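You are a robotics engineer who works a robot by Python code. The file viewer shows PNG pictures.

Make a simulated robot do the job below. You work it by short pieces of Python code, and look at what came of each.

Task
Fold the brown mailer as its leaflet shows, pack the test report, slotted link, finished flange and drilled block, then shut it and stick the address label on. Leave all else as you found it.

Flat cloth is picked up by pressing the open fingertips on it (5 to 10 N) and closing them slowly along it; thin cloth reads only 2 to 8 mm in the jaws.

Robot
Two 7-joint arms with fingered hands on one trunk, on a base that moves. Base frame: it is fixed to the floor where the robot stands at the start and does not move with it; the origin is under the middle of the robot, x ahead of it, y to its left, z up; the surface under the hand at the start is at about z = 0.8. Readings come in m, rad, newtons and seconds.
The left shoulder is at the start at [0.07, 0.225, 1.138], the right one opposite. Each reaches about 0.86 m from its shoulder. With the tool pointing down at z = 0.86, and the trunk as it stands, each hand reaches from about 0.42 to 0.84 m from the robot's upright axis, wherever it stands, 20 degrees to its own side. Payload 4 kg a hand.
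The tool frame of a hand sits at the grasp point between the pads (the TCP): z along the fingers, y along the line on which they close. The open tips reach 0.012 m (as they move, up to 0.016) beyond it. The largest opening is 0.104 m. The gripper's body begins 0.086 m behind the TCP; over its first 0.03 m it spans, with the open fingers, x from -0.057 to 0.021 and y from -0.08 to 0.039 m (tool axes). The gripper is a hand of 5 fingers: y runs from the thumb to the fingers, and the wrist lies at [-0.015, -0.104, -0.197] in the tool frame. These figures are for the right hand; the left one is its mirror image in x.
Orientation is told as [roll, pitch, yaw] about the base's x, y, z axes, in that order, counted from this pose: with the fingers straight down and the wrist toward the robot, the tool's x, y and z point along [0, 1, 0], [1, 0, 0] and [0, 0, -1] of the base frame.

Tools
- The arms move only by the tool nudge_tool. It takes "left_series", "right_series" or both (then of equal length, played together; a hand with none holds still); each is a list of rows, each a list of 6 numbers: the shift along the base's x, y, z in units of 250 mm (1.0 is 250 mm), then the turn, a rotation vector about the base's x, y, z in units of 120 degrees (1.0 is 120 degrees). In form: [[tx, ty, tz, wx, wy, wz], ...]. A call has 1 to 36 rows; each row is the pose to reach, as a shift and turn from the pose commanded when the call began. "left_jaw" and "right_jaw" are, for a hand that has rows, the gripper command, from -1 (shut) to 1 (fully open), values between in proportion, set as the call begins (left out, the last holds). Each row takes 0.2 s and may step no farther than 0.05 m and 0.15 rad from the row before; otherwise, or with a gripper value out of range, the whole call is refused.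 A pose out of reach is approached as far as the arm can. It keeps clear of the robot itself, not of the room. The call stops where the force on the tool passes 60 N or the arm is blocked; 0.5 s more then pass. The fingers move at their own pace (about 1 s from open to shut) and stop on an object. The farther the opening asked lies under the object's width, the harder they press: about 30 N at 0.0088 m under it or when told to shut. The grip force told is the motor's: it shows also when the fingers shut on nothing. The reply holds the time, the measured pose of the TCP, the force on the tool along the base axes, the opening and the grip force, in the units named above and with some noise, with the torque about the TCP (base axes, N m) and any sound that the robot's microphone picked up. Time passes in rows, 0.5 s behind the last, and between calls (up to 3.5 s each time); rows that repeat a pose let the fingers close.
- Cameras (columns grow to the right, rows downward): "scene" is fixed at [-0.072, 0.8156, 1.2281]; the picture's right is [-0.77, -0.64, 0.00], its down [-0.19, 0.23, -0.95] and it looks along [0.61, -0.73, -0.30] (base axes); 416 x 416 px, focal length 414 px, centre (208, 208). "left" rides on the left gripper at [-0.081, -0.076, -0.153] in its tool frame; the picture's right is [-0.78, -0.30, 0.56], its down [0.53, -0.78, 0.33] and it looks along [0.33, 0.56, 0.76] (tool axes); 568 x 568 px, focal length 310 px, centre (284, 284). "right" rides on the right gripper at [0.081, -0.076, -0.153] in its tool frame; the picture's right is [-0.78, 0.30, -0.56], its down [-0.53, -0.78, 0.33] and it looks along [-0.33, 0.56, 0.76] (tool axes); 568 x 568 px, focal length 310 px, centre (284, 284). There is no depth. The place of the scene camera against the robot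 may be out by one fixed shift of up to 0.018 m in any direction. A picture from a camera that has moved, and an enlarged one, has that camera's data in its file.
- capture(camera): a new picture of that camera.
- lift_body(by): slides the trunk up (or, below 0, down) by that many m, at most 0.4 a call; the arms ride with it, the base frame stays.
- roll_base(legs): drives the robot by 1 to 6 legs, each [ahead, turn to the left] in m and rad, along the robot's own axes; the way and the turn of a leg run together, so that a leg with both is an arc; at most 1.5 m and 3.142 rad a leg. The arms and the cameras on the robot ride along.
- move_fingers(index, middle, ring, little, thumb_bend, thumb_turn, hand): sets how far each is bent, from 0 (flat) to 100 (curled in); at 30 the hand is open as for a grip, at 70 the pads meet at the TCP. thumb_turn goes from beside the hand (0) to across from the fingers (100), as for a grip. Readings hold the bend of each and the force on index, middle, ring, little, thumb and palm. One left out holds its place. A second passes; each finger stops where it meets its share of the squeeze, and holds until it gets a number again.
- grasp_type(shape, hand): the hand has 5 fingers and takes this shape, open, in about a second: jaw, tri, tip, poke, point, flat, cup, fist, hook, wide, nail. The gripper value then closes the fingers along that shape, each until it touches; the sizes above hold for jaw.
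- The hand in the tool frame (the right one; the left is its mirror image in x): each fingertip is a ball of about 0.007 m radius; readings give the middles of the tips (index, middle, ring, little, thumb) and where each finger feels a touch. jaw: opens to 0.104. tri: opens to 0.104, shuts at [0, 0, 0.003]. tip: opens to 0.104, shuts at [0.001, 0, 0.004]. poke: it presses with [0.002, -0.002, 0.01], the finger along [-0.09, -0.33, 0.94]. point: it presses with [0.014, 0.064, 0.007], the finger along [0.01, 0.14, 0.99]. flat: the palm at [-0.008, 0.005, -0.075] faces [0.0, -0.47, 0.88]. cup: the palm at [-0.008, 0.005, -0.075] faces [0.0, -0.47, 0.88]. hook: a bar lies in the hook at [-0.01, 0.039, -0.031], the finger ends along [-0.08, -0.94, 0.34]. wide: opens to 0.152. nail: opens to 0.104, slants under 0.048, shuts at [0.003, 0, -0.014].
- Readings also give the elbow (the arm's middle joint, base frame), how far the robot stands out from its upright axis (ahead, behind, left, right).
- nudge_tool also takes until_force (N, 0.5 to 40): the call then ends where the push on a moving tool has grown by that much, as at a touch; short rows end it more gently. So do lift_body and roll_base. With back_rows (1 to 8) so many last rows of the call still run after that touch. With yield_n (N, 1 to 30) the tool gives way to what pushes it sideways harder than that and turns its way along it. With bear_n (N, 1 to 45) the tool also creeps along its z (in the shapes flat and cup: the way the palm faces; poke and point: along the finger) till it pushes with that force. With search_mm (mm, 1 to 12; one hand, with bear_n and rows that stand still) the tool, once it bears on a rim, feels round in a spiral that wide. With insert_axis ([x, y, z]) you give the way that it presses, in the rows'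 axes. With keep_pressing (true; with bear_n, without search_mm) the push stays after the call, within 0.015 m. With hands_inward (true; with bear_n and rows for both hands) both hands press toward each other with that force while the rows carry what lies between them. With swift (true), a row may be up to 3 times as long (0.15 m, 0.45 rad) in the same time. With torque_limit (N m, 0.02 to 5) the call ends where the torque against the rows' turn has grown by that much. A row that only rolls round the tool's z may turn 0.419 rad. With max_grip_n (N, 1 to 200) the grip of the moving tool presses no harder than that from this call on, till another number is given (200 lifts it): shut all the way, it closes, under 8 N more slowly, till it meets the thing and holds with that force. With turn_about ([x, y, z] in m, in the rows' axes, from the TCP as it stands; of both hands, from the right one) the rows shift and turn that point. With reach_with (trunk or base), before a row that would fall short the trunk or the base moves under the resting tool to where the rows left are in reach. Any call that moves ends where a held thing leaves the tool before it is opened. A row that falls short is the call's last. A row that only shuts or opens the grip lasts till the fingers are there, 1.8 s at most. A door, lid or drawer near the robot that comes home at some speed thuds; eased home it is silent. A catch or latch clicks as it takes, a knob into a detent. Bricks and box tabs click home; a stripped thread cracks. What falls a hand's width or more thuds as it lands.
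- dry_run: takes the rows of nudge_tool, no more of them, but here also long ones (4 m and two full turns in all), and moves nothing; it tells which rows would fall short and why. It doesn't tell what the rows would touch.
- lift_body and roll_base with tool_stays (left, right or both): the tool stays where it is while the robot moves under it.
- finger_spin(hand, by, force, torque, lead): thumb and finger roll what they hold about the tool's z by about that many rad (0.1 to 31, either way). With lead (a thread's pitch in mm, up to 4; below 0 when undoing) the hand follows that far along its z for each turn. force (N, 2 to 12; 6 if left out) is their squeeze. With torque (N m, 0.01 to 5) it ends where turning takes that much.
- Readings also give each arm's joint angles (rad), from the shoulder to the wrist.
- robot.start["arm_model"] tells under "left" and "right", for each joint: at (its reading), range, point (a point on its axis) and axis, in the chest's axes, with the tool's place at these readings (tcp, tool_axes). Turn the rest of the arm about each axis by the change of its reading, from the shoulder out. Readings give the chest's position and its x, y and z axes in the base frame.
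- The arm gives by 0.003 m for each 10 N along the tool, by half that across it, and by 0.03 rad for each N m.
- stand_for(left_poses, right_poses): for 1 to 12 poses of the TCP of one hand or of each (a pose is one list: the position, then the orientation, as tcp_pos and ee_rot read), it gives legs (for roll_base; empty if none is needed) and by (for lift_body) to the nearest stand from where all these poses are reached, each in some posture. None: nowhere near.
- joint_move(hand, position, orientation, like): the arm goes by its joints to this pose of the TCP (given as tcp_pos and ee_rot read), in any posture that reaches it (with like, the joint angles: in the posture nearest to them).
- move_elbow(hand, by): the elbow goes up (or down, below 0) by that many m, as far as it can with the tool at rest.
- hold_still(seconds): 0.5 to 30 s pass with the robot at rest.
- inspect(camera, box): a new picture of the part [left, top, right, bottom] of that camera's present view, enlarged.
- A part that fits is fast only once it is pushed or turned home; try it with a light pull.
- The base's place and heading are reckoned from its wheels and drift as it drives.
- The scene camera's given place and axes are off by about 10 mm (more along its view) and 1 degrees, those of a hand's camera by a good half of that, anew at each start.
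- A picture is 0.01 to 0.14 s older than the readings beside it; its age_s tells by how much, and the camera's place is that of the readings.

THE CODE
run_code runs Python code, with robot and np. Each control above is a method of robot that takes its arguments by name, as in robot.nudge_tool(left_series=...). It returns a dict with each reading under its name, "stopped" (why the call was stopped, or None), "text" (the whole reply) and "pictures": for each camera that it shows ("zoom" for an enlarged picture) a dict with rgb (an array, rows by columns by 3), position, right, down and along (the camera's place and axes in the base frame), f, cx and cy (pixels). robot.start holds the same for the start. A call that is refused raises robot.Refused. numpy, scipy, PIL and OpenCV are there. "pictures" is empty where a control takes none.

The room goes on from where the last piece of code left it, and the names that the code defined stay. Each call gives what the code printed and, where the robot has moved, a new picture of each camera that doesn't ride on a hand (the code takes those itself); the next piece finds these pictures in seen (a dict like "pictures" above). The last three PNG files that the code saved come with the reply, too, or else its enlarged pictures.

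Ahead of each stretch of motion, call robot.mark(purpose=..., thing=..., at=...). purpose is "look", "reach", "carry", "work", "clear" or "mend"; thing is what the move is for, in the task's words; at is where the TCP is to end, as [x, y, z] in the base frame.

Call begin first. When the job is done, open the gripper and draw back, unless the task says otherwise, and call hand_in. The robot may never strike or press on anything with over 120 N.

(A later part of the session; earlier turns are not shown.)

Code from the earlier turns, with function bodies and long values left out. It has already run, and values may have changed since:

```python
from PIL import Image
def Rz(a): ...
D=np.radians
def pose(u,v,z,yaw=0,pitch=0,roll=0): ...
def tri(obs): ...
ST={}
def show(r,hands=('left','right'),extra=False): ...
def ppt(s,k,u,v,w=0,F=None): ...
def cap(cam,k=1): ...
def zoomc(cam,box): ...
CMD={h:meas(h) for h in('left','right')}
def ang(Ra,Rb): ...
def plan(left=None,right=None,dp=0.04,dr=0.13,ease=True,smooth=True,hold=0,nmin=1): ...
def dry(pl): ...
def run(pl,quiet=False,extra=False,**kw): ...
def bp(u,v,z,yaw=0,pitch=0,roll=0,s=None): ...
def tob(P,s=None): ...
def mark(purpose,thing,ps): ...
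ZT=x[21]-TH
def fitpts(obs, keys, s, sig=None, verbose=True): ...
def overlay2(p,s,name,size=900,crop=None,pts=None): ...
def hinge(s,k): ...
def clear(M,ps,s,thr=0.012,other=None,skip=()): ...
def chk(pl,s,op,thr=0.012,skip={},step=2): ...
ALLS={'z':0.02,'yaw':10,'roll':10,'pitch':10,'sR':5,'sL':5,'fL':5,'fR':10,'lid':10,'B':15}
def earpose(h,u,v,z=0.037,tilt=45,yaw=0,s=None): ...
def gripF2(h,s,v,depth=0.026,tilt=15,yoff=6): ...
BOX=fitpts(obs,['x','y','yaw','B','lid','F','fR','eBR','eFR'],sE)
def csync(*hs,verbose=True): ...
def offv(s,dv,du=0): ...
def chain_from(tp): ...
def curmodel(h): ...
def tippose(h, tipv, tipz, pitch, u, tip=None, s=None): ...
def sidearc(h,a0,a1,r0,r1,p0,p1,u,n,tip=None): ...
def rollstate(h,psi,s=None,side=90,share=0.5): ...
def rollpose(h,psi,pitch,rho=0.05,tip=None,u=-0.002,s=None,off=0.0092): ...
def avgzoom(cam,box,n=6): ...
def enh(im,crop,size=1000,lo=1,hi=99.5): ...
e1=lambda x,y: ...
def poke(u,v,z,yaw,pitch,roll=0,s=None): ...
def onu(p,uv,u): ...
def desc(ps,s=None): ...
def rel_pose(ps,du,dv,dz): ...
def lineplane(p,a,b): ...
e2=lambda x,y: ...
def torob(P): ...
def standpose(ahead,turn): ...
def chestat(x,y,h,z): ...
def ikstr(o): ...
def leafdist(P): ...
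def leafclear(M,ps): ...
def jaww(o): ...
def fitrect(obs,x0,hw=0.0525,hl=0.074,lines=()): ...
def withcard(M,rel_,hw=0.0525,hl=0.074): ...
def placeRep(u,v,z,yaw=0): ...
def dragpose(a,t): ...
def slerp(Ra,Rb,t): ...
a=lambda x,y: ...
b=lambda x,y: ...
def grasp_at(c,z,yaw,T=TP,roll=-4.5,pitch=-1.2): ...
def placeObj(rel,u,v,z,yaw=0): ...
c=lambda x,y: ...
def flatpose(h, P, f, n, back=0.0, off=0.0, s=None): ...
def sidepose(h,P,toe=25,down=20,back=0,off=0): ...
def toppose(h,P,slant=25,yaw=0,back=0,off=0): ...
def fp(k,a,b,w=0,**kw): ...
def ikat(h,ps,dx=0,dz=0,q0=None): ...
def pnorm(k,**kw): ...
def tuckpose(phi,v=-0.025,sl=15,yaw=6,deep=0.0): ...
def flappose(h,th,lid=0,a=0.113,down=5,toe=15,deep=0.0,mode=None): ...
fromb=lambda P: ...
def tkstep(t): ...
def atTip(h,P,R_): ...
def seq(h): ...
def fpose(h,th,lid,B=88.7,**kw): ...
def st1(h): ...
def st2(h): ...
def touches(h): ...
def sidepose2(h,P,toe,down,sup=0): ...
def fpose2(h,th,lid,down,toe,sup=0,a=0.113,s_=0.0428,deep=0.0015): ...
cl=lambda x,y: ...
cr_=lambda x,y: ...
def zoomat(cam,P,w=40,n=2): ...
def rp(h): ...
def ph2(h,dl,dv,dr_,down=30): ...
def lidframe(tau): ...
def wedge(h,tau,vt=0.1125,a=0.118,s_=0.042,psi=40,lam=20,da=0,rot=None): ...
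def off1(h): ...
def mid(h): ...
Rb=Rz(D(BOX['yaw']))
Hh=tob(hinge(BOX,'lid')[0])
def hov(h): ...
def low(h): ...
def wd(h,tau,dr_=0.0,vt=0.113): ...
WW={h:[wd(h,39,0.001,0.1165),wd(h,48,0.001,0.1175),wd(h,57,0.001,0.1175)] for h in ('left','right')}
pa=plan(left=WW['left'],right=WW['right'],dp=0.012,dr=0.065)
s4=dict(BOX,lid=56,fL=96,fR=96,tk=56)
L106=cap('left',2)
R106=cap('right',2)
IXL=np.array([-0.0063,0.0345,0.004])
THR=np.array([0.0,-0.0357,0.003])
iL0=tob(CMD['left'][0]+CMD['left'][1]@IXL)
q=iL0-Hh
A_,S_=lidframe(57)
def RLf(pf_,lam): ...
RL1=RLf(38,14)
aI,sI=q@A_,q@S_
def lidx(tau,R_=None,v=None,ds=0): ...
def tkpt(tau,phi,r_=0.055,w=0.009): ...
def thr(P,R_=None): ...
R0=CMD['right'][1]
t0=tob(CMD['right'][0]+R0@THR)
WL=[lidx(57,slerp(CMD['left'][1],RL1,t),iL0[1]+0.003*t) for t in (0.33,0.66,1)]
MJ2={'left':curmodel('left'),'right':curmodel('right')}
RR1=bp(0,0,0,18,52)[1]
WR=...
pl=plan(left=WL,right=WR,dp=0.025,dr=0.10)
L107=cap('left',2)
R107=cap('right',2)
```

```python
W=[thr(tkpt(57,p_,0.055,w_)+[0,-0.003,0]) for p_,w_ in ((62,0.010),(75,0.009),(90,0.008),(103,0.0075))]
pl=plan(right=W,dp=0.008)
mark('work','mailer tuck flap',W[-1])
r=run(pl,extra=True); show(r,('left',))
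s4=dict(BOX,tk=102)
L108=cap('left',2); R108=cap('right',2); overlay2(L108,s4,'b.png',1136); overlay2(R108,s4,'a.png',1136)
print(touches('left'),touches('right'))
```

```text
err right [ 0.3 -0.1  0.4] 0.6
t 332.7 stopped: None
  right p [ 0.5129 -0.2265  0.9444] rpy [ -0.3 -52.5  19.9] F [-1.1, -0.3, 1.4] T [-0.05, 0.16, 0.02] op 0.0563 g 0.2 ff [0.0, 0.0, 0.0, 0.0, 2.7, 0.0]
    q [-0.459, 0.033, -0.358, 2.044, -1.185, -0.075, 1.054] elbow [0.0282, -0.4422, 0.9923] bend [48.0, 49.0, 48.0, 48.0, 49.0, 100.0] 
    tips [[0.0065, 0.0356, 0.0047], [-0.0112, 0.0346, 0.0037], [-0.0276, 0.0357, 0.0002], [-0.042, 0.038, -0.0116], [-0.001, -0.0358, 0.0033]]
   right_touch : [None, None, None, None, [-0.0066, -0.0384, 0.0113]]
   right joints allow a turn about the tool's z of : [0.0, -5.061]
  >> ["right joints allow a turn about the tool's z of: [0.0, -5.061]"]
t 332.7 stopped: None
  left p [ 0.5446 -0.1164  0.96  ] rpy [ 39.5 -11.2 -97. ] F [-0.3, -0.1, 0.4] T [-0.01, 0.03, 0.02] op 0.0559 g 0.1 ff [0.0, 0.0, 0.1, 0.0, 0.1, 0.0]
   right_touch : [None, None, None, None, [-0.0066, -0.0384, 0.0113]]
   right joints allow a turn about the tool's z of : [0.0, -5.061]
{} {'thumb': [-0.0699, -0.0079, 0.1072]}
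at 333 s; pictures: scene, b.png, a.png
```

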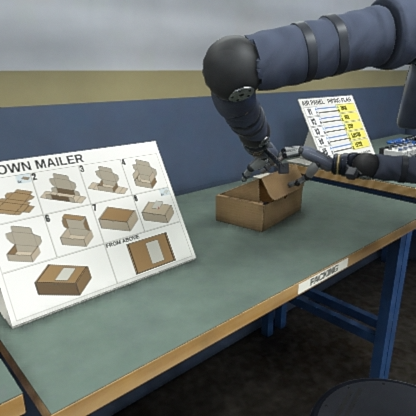

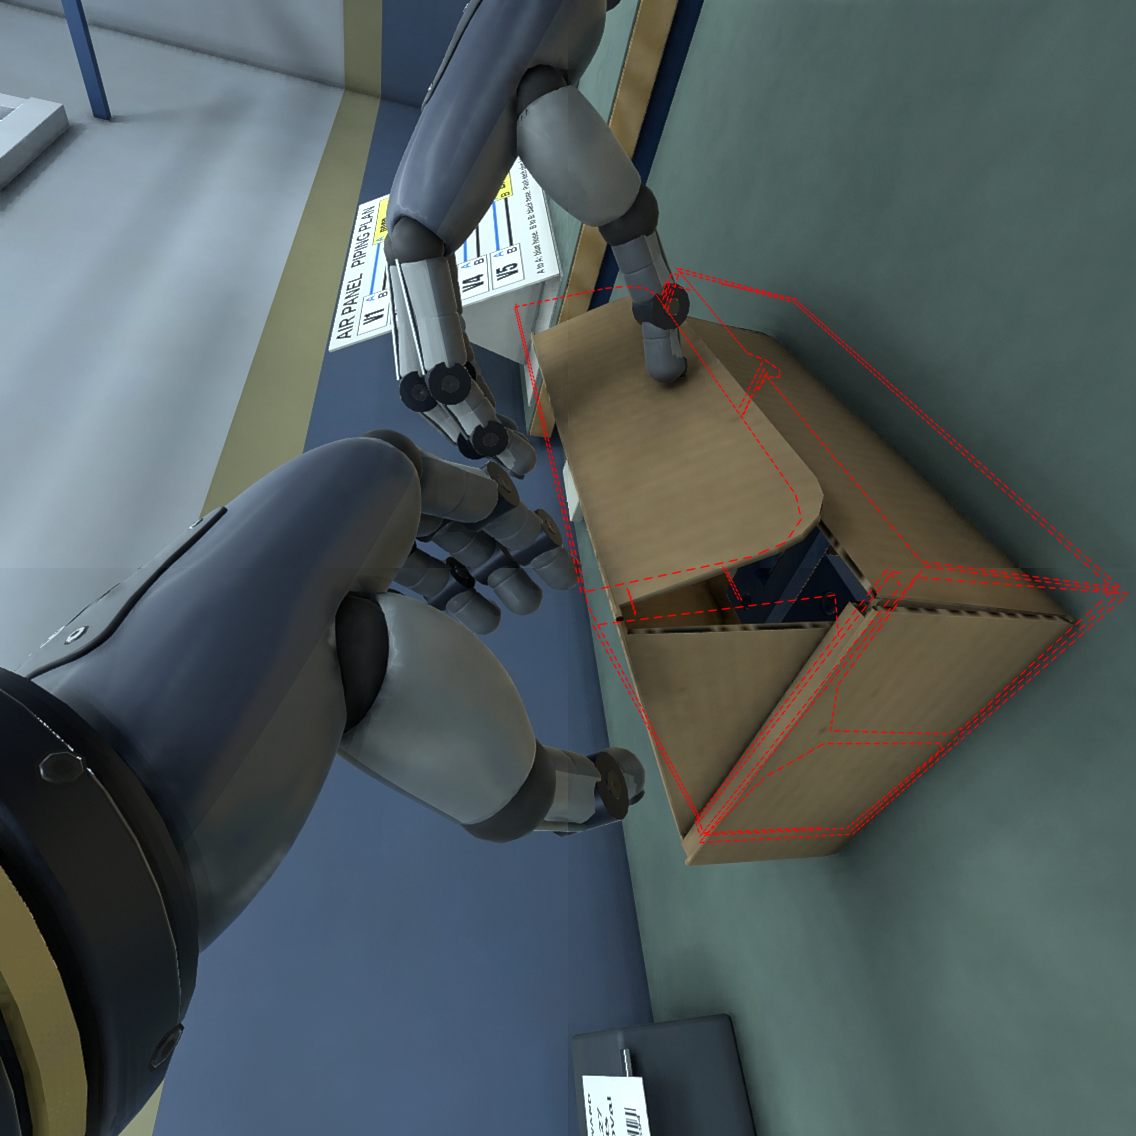

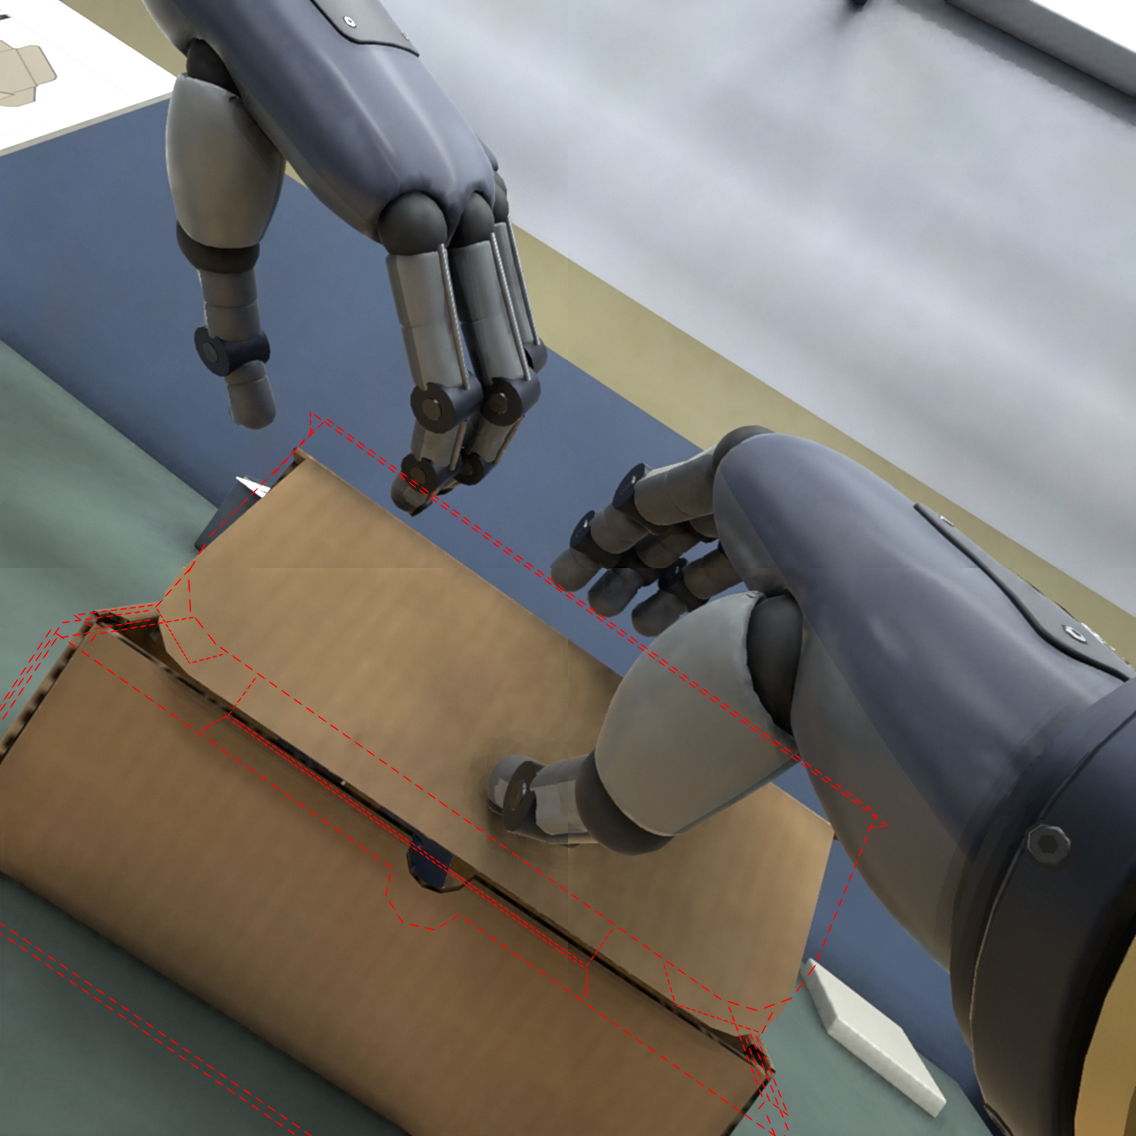

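```python
L108h=cap('left',3); R108h=cap('right',3)
obs=[(L108,('lid',0.3115,0.1120,0),(620,620)),(L108,('lid',0.3115,-0.1120,0),(533,335)),(L108,('F',-0.1568,0.1204),(876,603)),(L108,('base',-0.080,0.124,-0.001),(1075,624)),(L108,('base',0.080,0.125,-0.001),(840,853)),(L108,('base',0.080,0.125,0.078),(689,865)),(L108,('tk',0.3825,0.0853),(822,497)),(L108,('base',-0.08,-0.124,-0.001),(772,335)),
(R108,('lid',0.3115,0.1120,0),(298,452)),(R108,('lid',0.3115,-0.1120,0),(836,836)),(R108,('F',-0.1568,0.1204),(95,615)),(R108,('F',-0.1568,-0.1204),(774,1071)),(R108,('F',-0.1568,0.011),(409,842)),(R108,('F',-0.1568,-0.011),(472,878))]
s9=fitpts(obs,['x','y','yaw','B','F','lid','tk'],dict(BOX,x=BOX['x']+0.015,lid=62,tk=90),sig=dict(ALLS,x=0.03))
overlay2(L108,s9,'b.png',1136); overlay2(R108,s9,'a.png',1136)
print(tob(hinge(s9,'lid')[0],s9),tob(ppt(s9,'tk',0.3825,0),s9),tob(ppt(s9,'F',-0.1568,0.05),s9))
```

```text
{'x': 0.5913, 'y': -0.2268, 'yaw': 3.4, 'B': 91.1, 'F': 86.8, 'lid': 61.3, 'tk': 88.6} res mm [1.4 0.8 2.  3.7 2.6 1.9 1.1 2.4 2.  3.  4.6 3.  2.4 1.3]
[ 0.0773 -0.      0.0791] [-0.0942 -0.      0.0881] [-0.0831  0.05    0.079 ]
at 333 s; pictures: b.png, a.png
```

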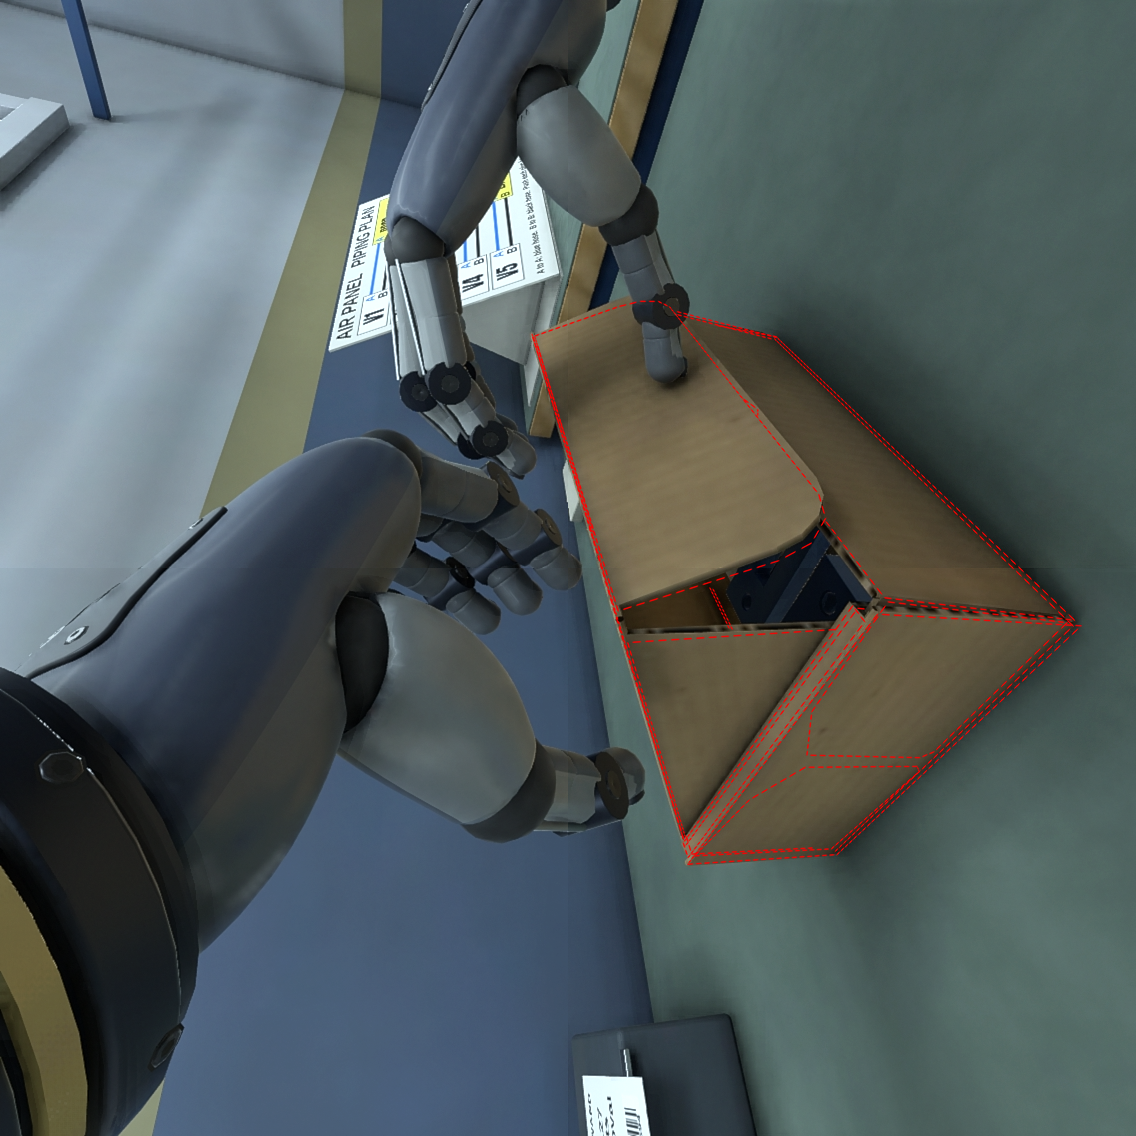

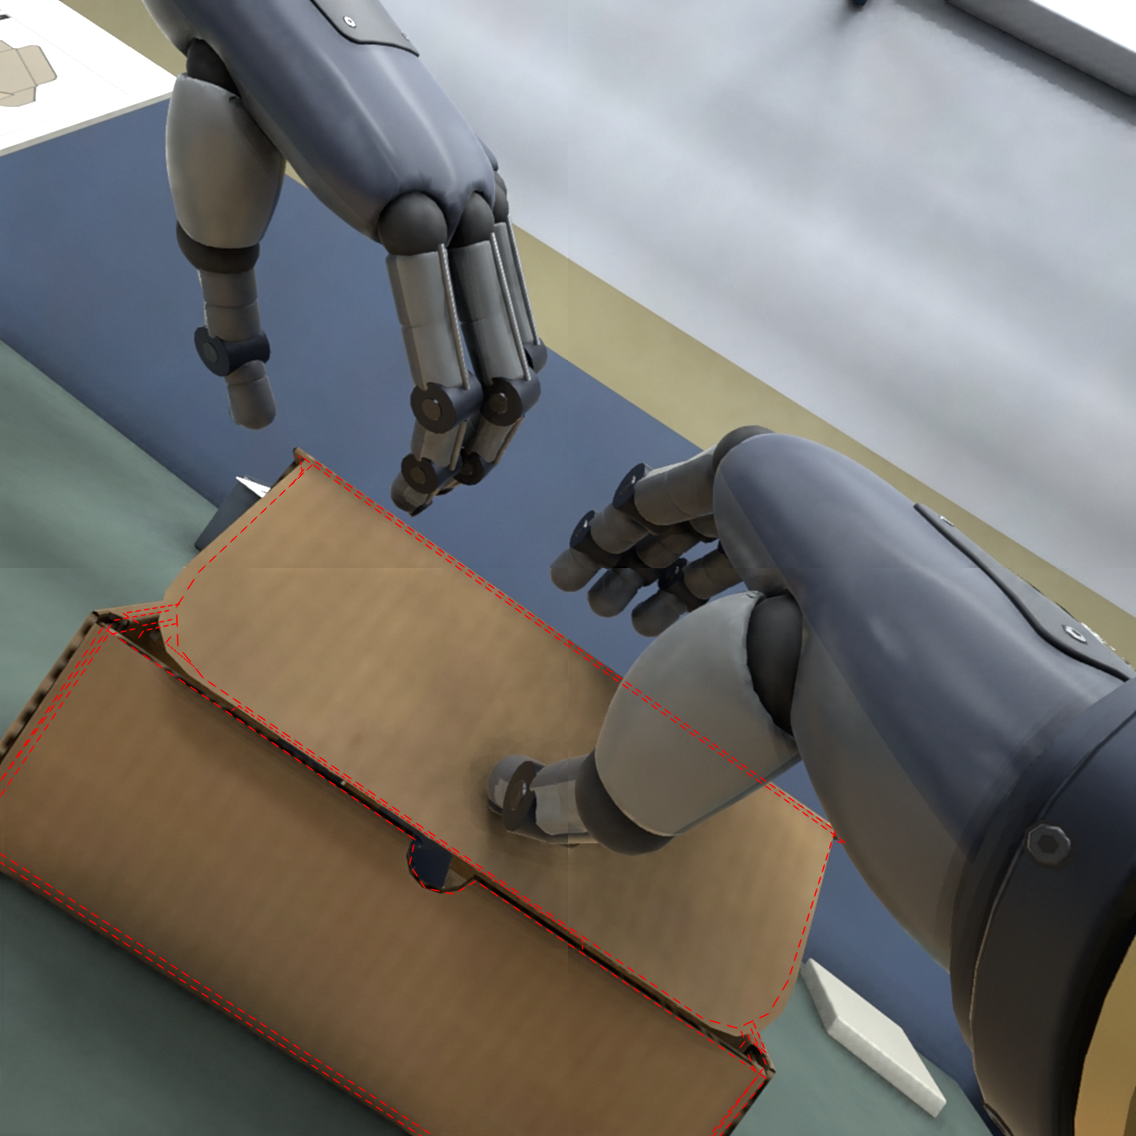

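```python
BOX.update({k_:s9[k_] for k_ in ('x','y','yaw','B','F','lid','tk')}); Rb=Rz(D(BOX['yaw'])); O=np.array([BOX['x'],BOX['y'],ZT]); Hh=tob(hinge(BOX,'lid')[0])
IXL=np.array([-0.006,0.035,0.0038]); RL2=RLf(24,12); A_,S_=lidframe(62.4)
Pb=Hh+0.015*A_-0.0085*S_+[0,0.073,0]; dirn=np.array([-0.25,0,-0.97])
def lat(P,R_=None): R_=RL2 if R_ is None else R_; return fromb(P)-R_@IXL,R_
W=[lat(np.array([0.02,0.074,0.142]),slerp(CMD['left'][1],RL2,0.5)),lat(Pb-0.028*dirn+[-0.004,0,0]),lat(Pb-0.007*dirn)]
pl=plan(left=W,dp=0.025); chk(pl,BOX,MJ2,0.012,step=1); dry(pl); print(leafclear(MJ2['left'],W[-1]))
```

```text
left 0 lid:idxtip 8
   left 7 lid:idxtip 7
left 8 rows ('margin 0.29 err 0.0000 step 0.29', array([ 1.38,  0.83, -1.98,  1.95,  0.57, -0.09, -0.1 ]), array([ 1.38,  0.52, -2.02,  1.32, -0.37,  0.33,  1.14]))
every row is in reach
left fingertips at the last pose, as now bent (base frame): [[0.656, -0.149, 0.9], [0.672, -0.149, 0.907], [0.686, -0.147, 0.918], [0.694, -0.147, 0.936], [0.663, -0.08, 0.89]]
('wrist', np.float64(0.077))
at 333 s; pictures: scene
```

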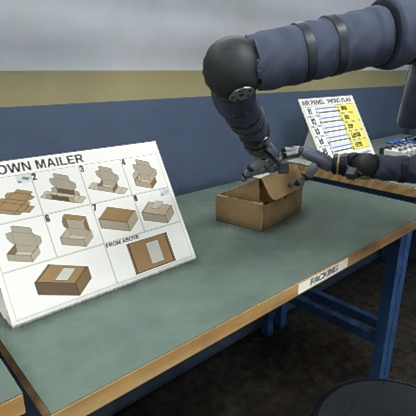

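```python
mark('reach','mailer',lat(Pb))
r=run(pl,extra=False)
r=run(plan(left=[lat(Pb+0.008*dirn)],dp=0.005,ease=False),until_force=6,extra=True); show(r,('right',))
print(touches('left'),touches('right'))
L109=cap('left',2); R109=cap('right',2); overlay2(L109,BOX,'b.png',1136); overlay2(R109,BOX,'a.png',1136)
```

```text
err left [-1.3  0.2  0.6] 0.5
t 334.8 stopped: None
  left p [ 0.6601 -0.1143  0.9001] rpy [ 25.  -10.9 -91.6] F [0.5, -0.4, 0.7] T [-0.02, 0.01, -0.03] op 0.0559 g 0.1 ff [0.0, 0.0, 0.0, 0.1, 0.0, 0.0]
   right_touch : [None, None, None, None, [-0.0048, -0.0383, 0.0118]]
   left joints allow a turn about the tool's z of : [4.363, -2.094]
  >> ["left joints allow a turn about the tool's z of: [4.363, -2.094]"]
  resync left 0.0073 0.011
t 336.4 stopped: stopped in row 4 (left hand): the force on the tool changed by as much as was asked; the commanded pose now lies on the row's line, as far along as the tool got
  left p [ 0.6591 -0.1138  0.892 ] rpy [ 25.1 -11.1 -91.6] F [1.4, 0.4, 2.1] T [-0.09, -0.02, 0.02] op 0.0566 g 0.0 ff [2.3, 0.0, 0.0, 0.1, 0.0, 0.1]
    q [1.541, 0.398, -2.382, 1.314, 0.571, 0.349, 0.415] elbow [0.4214, 0.1601, 1.2741] bend [48.0, 49.0, 49.0, 48.0, 48.0, 100.0] 
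    tips [[-0.006, 0.035, 0.0034], [0.0115, 0.0347, 0.0039], [0.0277, 0.035, 0.0003], [0.0431, 0.0373, -0.0121], [0.0004, -0.0357, 0.0031]]
   left_touch : [[-0.0091, 0.0384, 0.0123], None, None, None, None]
   right_touch : [None, None, None, None, [-0.0054, -0.0386, 0.0108]]
   left joints allow a turn about the tool's z of : [4.363, -2.094]
  >> ["left joints allow a turn about the tool's z of: [4.363, -2.094]", "stopped in row 4 (left hand): the force on the tool changed by as much as was asked; the commanded pose now lies on the row's line, as far along as the tool got"]
t 336.4 stopped: stopped in row 4 (left hand): the force on the tool changed by as much as was asked; the commanded pose now lies on the row's line, as far along as the tool got
  right p [ 0.5133 -0.2266  0.9444] rpy [ -0.2 -52.5  19.9] F [-1.5, -0.1, 1.7] T [0.04, 0.1, -0.02] op 0.0569 g 0.1 ff [0.0, 0.0, 0.0, 0.1, 1.9, 0.1]
   left_touch : [[-0.0091, 0.0384, 0.0123], None, None, None, None]
   right_touch : [None, None, None, None, [-0.0054, -0.0386, 0.0108]]
   left joints allow a turn about the tool's z of : [4.363, -2.094]
{'idx': [0.0679, 0.0686, 0.0848]} {'thumb': [-0.0906, -0.0047, 0.1073]}
at 336 s; pictures: scene, b.png, a.png
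```

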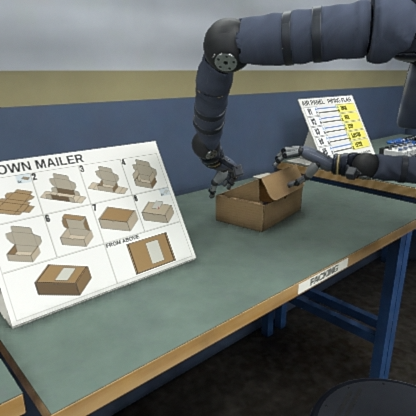

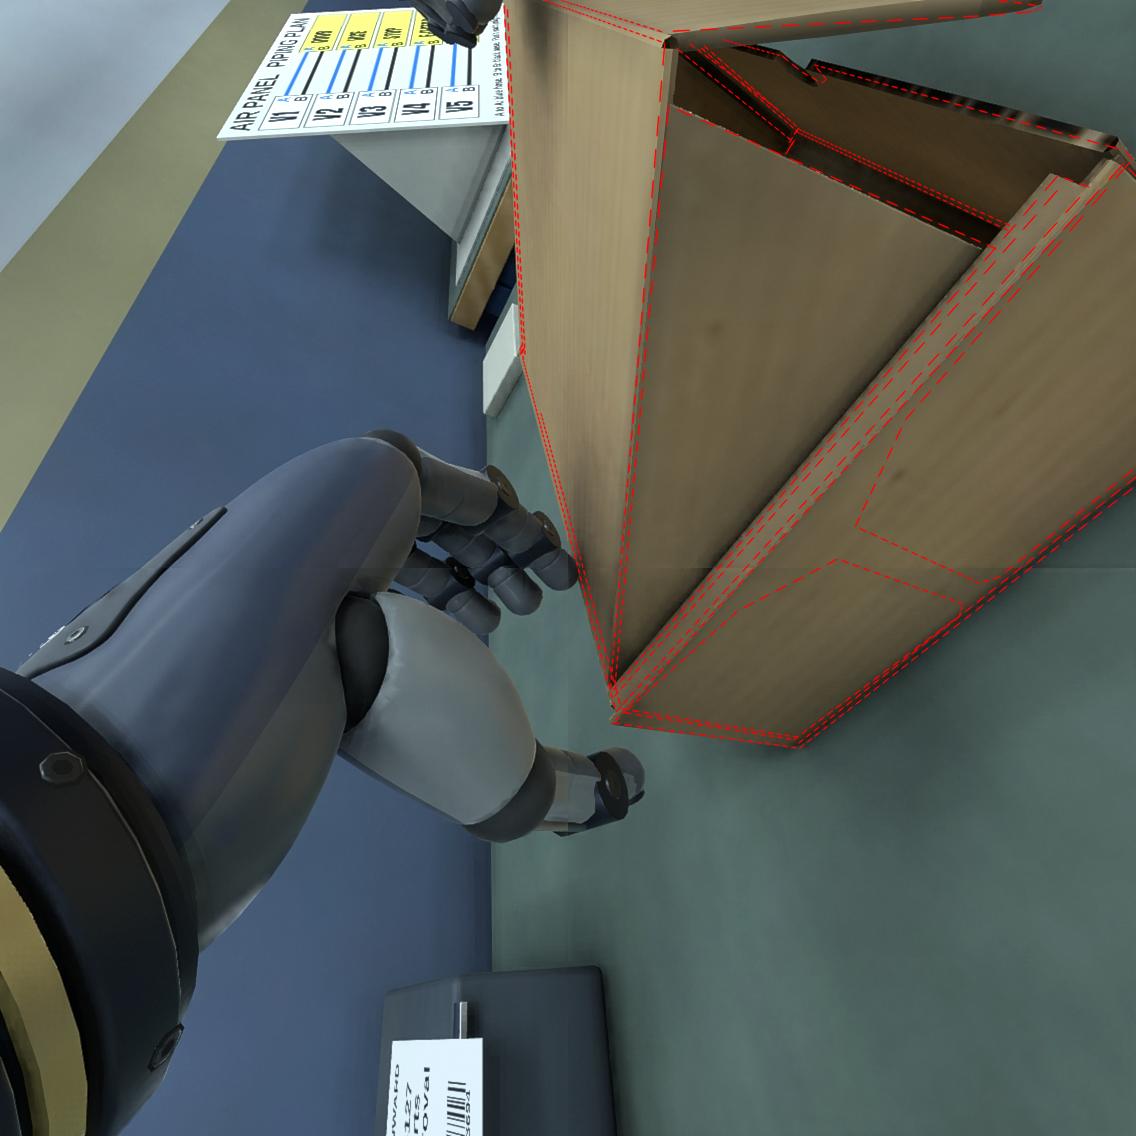

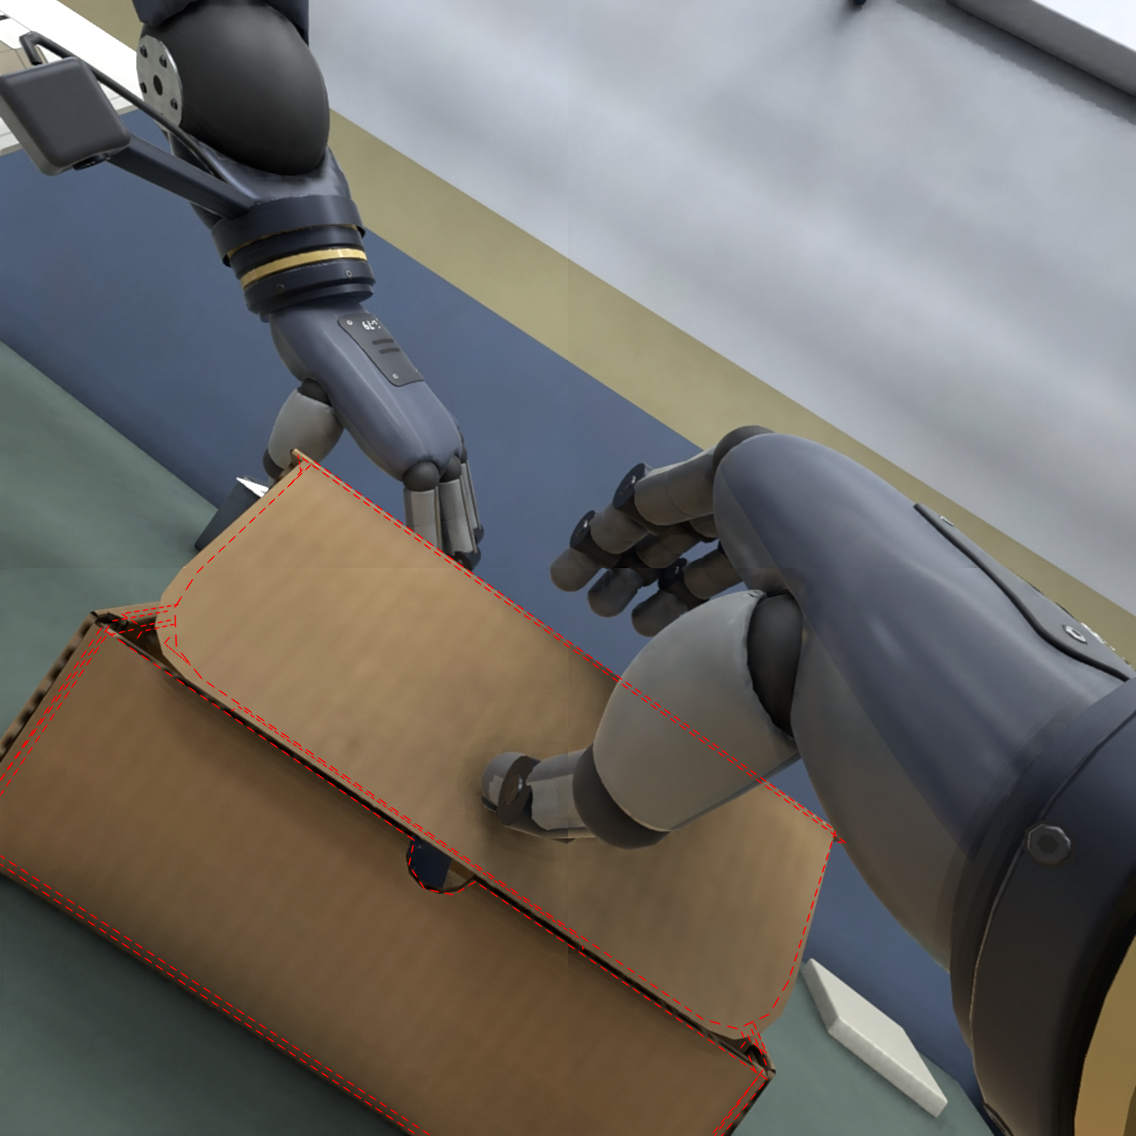

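```python
csync('left')
pL,RL_=CMD['left']; pR,RR_=CMD['right']
pl={'left':[(pL+Rb@dirn*d_,RL_) for d_ in (0.0012,0.0022,0.0022,0.0022,0.0022,0.0022)],'right':[(pR+Rb@np.array([0.0155,0,-0.002])*t,RR_) for t in (0,0.1,0.35,0.65,0.9,1)]}
mark('work','mailer tuck flap',pl['right'][-1])
r=run(pl,extra=True); print(touches('left'),touches('right'))
s4=dict(BOX,tk=102,lid=60.5)
L110=cap('left',2); R110=cap('right',2); overlay2(L110,s4,'b.png',1136); overlay2(R110,s4,'a.png',1136)
z_=avgzoom('scene',[235,160,315,240],3); enh(z_['rgb'],(0,0,z_['rgb'].shape[1],z_['rgb'].shape[0]),900).save('c.png')
```

```text
cmd-meas left [-0.2 -1.2 -0.6] [ 0.5 -0.   0.1]
  err left [0.5 0.9 2.5] 0.5
  err right [-1.  -0.2 -0.5] 0.5
t 338.1 stopped: None
  left p [ 0.6589 -0.1141  0.8918] rpy [ 25.2 -11.2 -91.3] F [2.9, 0.9, 4.0] T [-0.15, 0.03, 0.11] op 0.0561 g 0.2 ff [5.6, 0.0, 0.0, 0.0, 0.1, 0.0]
    q [1.538, 0.401, -2.377, 1.316, 0.572, 0.344, 0.41] elbow [0.4184, 0.1616, 1.2702] bend [49.0, 49.0, 49.0, 48.0, 48.0, 100.0] 
    tips [[-0.006, 0.035, 0.0034], [0.0115, 0.0347, 0.0039], [0.0277, 0.035, 0.0003], [0.0431, 0.0373, -0.0121], [0.0004, -0.0357, 0.0031]]
  right p [ 0.527  -0.2257  0.9415] rpy [ -0.2 -52.5  19.8] F [-4.0, 0.6, 1.0] T [-0.04, 0.15, -0.03] op 0.0569 g 0.1 ff [0.1, 0.0, 0.0, 0.0, 3.6, 0.0]
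    q [-0.403, 0.058, -0.37, 2.012, -1.152, -0.106, 1.058] elbow [0.0436, -0.4463, 0.9847] bend [48.0, 49.0, 48.0, 48.0, 48.0, 100.0] 
    tips [[0.0065, 0.0356, 0.0047], [-0.0112, 0.0346, 0.0037], [-0.0276, 0.0357, 0.0002], [-0.042, 0.038, -0.0116], [0.0002, -0.036, 0.0029]]
   left_touch : [[-0.0093, 0.0371, 0.0115], None, None, None, None]
   right_touch : [None, None, None, None, [-0.0067, -0.0388, 0.01]]
   left joints allow a turn about the tool's z of : [4.363, -1.92]
   right joints allow a turn about the tool's z of : [0.0, -5.061]
  >> ["left joints allow a turn about the tool's z of: [4.363, -1.92]", "right joints allow a turn about the tool's z of: [0.0, -5.061]"]
{'idx': [0.0674, 0.0698, 0.085]} {'thumb': [-0.0773, -0.006, 0.1047]}
at 338 s; pictures: scene, b.png, a.png, c.png
```

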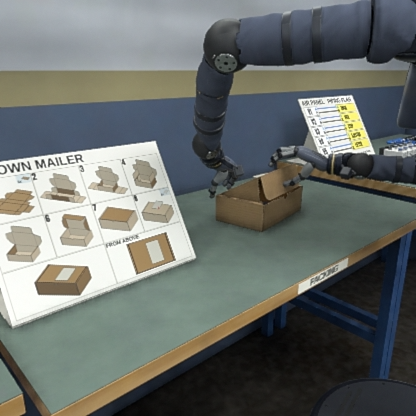

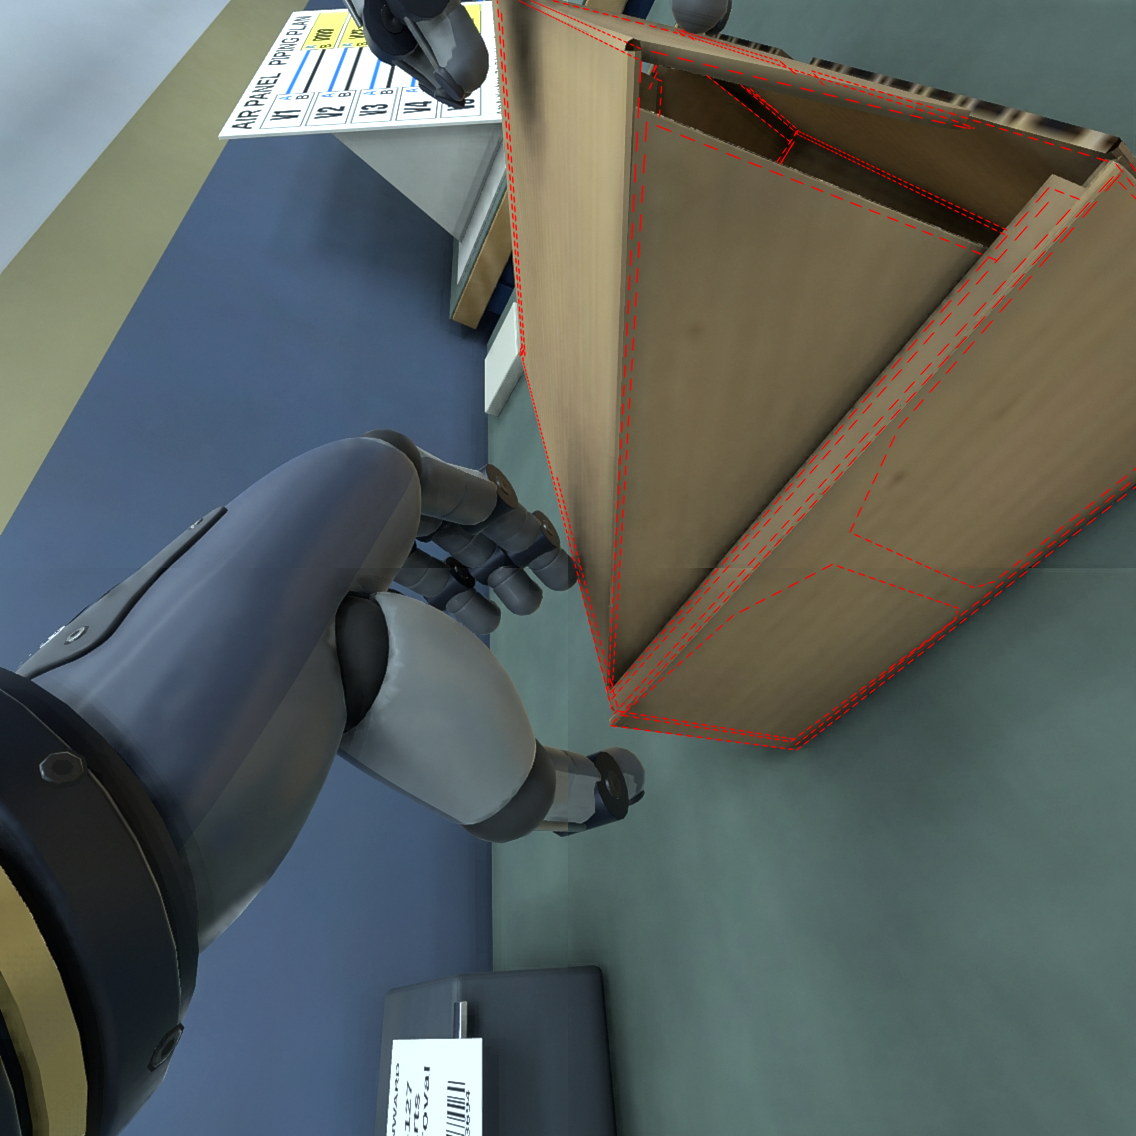

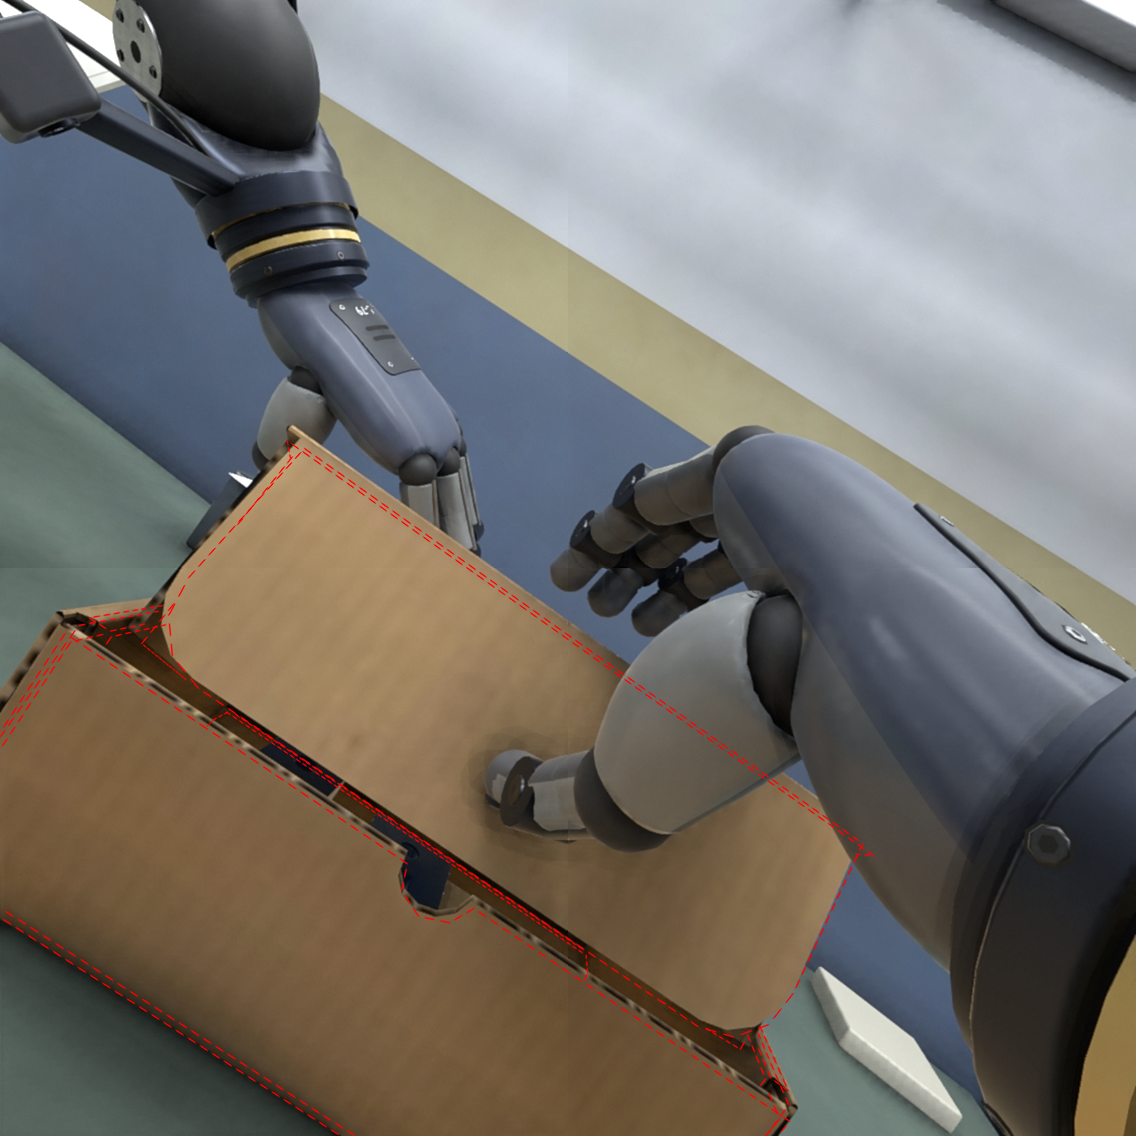

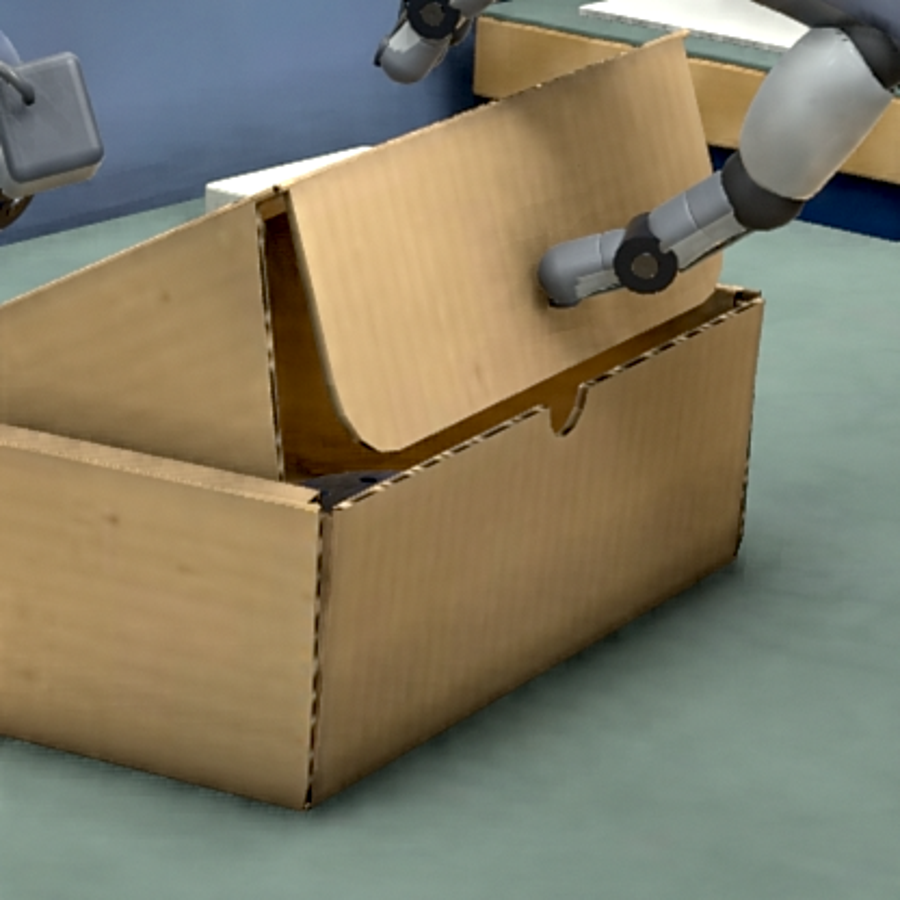

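```python
import inspect as _i
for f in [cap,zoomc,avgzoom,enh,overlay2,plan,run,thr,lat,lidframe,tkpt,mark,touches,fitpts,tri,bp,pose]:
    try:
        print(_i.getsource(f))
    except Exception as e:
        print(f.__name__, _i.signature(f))
print(BOX); print(CMD)
```

```text
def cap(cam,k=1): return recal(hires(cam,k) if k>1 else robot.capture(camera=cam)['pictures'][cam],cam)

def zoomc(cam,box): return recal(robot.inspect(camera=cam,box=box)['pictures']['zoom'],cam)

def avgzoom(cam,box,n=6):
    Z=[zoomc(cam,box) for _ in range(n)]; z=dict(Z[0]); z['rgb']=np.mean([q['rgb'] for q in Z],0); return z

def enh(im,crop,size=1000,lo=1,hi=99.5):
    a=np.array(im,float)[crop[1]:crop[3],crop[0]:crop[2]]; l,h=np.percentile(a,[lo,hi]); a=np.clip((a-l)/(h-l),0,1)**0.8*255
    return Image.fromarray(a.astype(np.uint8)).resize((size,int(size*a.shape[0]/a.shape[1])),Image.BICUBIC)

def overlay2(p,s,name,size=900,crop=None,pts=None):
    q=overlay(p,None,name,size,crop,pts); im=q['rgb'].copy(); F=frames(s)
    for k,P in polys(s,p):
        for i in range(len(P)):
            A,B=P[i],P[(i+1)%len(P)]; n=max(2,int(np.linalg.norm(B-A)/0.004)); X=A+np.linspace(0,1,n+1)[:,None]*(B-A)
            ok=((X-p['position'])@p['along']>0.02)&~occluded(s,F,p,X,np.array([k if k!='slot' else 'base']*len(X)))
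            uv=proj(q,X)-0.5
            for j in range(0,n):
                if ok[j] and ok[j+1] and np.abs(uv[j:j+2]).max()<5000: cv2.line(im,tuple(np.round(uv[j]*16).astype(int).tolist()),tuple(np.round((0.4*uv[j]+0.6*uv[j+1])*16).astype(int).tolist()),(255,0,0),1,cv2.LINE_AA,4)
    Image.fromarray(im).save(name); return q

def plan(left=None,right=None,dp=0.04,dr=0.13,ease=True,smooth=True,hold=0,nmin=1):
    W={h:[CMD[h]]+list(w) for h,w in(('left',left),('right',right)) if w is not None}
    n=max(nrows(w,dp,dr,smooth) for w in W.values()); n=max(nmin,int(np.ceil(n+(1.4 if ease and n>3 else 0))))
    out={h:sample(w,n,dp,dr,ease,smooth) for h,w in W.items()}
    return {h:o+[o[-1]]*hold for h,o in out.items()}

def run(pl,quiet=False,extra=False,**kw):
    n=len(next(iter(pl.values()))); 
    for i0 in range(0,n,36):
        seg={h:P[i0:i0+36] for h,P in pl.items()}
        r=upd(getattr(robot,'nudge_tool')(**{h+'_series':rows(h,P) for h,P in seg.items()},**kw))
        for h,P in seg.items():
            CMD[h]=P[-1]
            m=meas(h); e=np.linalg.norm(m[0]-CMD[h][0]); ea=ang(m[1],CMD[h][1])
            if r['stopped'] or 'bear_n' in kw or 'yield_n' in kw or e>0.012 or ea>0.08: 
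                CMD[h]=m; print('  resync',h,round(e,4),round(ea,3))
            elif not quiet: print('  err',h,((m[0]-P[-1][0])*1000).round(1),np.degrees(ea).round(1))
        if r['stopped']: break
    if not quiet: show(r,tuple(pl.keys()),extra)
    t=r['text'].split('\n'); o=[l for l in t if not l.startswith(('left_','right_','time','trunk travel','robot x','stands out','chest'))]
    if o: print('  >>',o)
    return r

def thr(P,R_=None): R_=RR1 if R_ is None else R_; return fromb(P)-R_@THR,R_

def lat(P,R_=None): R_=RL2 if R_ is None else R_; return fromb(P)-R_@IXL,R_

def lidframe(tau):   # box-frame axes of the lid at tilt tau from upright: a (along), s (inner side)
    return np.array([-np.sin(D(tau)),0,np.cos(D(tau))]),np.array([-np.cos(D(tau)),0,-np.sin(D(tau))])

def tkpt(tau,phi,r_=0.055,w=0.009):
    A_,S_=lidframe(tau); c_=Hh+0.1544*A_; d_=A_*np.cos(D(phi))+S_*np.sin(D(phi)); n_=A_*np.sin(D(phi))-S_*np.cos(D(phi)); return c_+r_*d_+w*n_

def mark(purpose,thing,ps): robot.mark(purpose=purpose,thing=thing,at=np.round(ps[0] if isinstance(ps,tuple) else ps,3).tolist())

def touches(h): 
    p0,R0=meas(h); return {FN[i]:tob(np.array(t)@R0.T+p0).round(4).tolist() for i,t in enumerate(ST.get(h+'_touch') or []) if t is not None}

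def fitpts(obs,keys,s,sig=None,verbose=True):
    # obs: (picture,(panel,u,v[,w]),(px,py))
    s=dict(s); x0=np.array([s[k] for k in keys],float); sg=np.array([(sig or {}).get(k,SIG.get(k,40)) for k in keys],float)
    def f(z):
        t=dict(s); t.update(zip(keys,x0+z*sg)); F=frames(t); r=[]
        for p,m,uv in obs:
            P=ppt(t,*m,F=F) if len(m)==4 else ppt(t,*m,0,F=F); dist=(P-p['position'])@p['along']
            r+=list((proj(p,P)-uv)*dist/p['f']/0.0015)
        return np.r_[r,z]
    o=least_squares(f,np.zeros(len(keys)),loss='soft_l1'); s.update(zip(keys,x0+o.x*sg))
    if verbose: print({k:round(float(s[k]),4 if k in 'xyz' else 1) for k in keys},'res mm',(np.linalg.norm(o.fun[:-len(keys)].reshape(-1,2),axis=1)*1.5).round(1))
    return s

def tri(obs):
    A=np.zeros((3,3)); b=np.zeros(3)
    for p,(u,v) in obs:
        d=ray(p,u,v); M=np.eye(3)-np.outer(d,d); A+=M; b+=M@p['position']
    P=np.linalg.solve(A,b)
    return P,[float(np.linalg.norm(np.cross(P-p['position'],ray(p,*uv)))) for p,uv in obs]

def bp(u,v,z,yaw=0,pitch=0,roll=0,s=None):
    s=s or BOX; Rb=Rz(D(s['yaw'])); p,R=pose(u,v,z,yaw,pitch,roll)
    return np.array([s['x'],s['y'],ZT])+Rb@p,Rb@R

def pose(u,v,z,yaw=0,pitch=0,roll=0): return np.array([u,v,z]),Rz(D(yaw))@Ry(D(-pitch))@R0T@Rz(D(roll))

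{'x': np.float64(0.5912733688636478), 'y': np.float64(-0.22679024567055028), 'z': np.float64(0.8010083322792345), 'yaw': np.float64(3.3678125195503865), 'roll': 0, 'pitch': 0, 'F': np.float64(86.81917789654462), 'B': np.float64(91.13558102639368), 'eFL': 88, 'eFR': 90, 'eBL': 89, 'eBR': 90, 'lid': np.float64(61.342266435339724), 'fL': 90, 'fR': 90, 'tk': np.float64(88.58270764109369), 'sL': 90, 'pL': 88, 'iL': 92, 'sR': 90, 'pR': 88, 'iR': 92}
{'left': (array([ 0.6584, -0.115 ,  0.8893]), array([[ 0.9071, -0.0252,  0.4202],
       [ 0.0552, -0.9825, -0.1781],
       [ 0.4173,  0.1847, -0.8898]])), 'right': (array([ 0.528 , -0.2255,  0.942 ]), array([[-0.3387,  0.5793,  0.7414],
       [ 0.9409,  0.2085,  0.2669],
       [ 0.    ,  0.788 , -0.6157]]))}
at 338 s; pictures: none, as the robot has not moved
```

```python
L111=cap('left',2); R111=cap('right',2)
Image.fromarray(L111['rgb'].astype(np.uint8)).save('a.png'); Image.fromarray(R111['rgb'].astype(np.uint8)).save('b.png')
z=avgzoom('scene',[225,140,325,240],6); enh(z['rgb'],(0,0,z['rgb'].shape[1],z['rgb'].shape[0]),1000).save('c.png'); S111=z
print(touches('left'),touches('right')); print({k:ST[k] for k in ST if 'force' in k})
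print(panels)
```

```text
{'idx': [0.0674, 0.0698, 0.085]} {'thumb': [-0.0773, -0.006, 0.1047]}
{'left_ft_force': [2.9, 0.9, 4.0], 'left_gripper_force': 0.2, 'left_finger forces': [5.6, 0.0, 0.0, 0.0, 0.1, 0.0], 'right_ft_force': [-4.0, 0.6, 1.0], 'right_gripper_force': 0.1, 'right_finger forces': [0.1, 0.0, 0.0, 0.0, 3.6, 0.0]}
Traceback (most recent call last):
  File "code257", line 5, in <module>
    print(panels)
          ^^^^^^
NameError: name 'panels' is not defined
at 338 s; pictures: a.png, b.png, c.png
```

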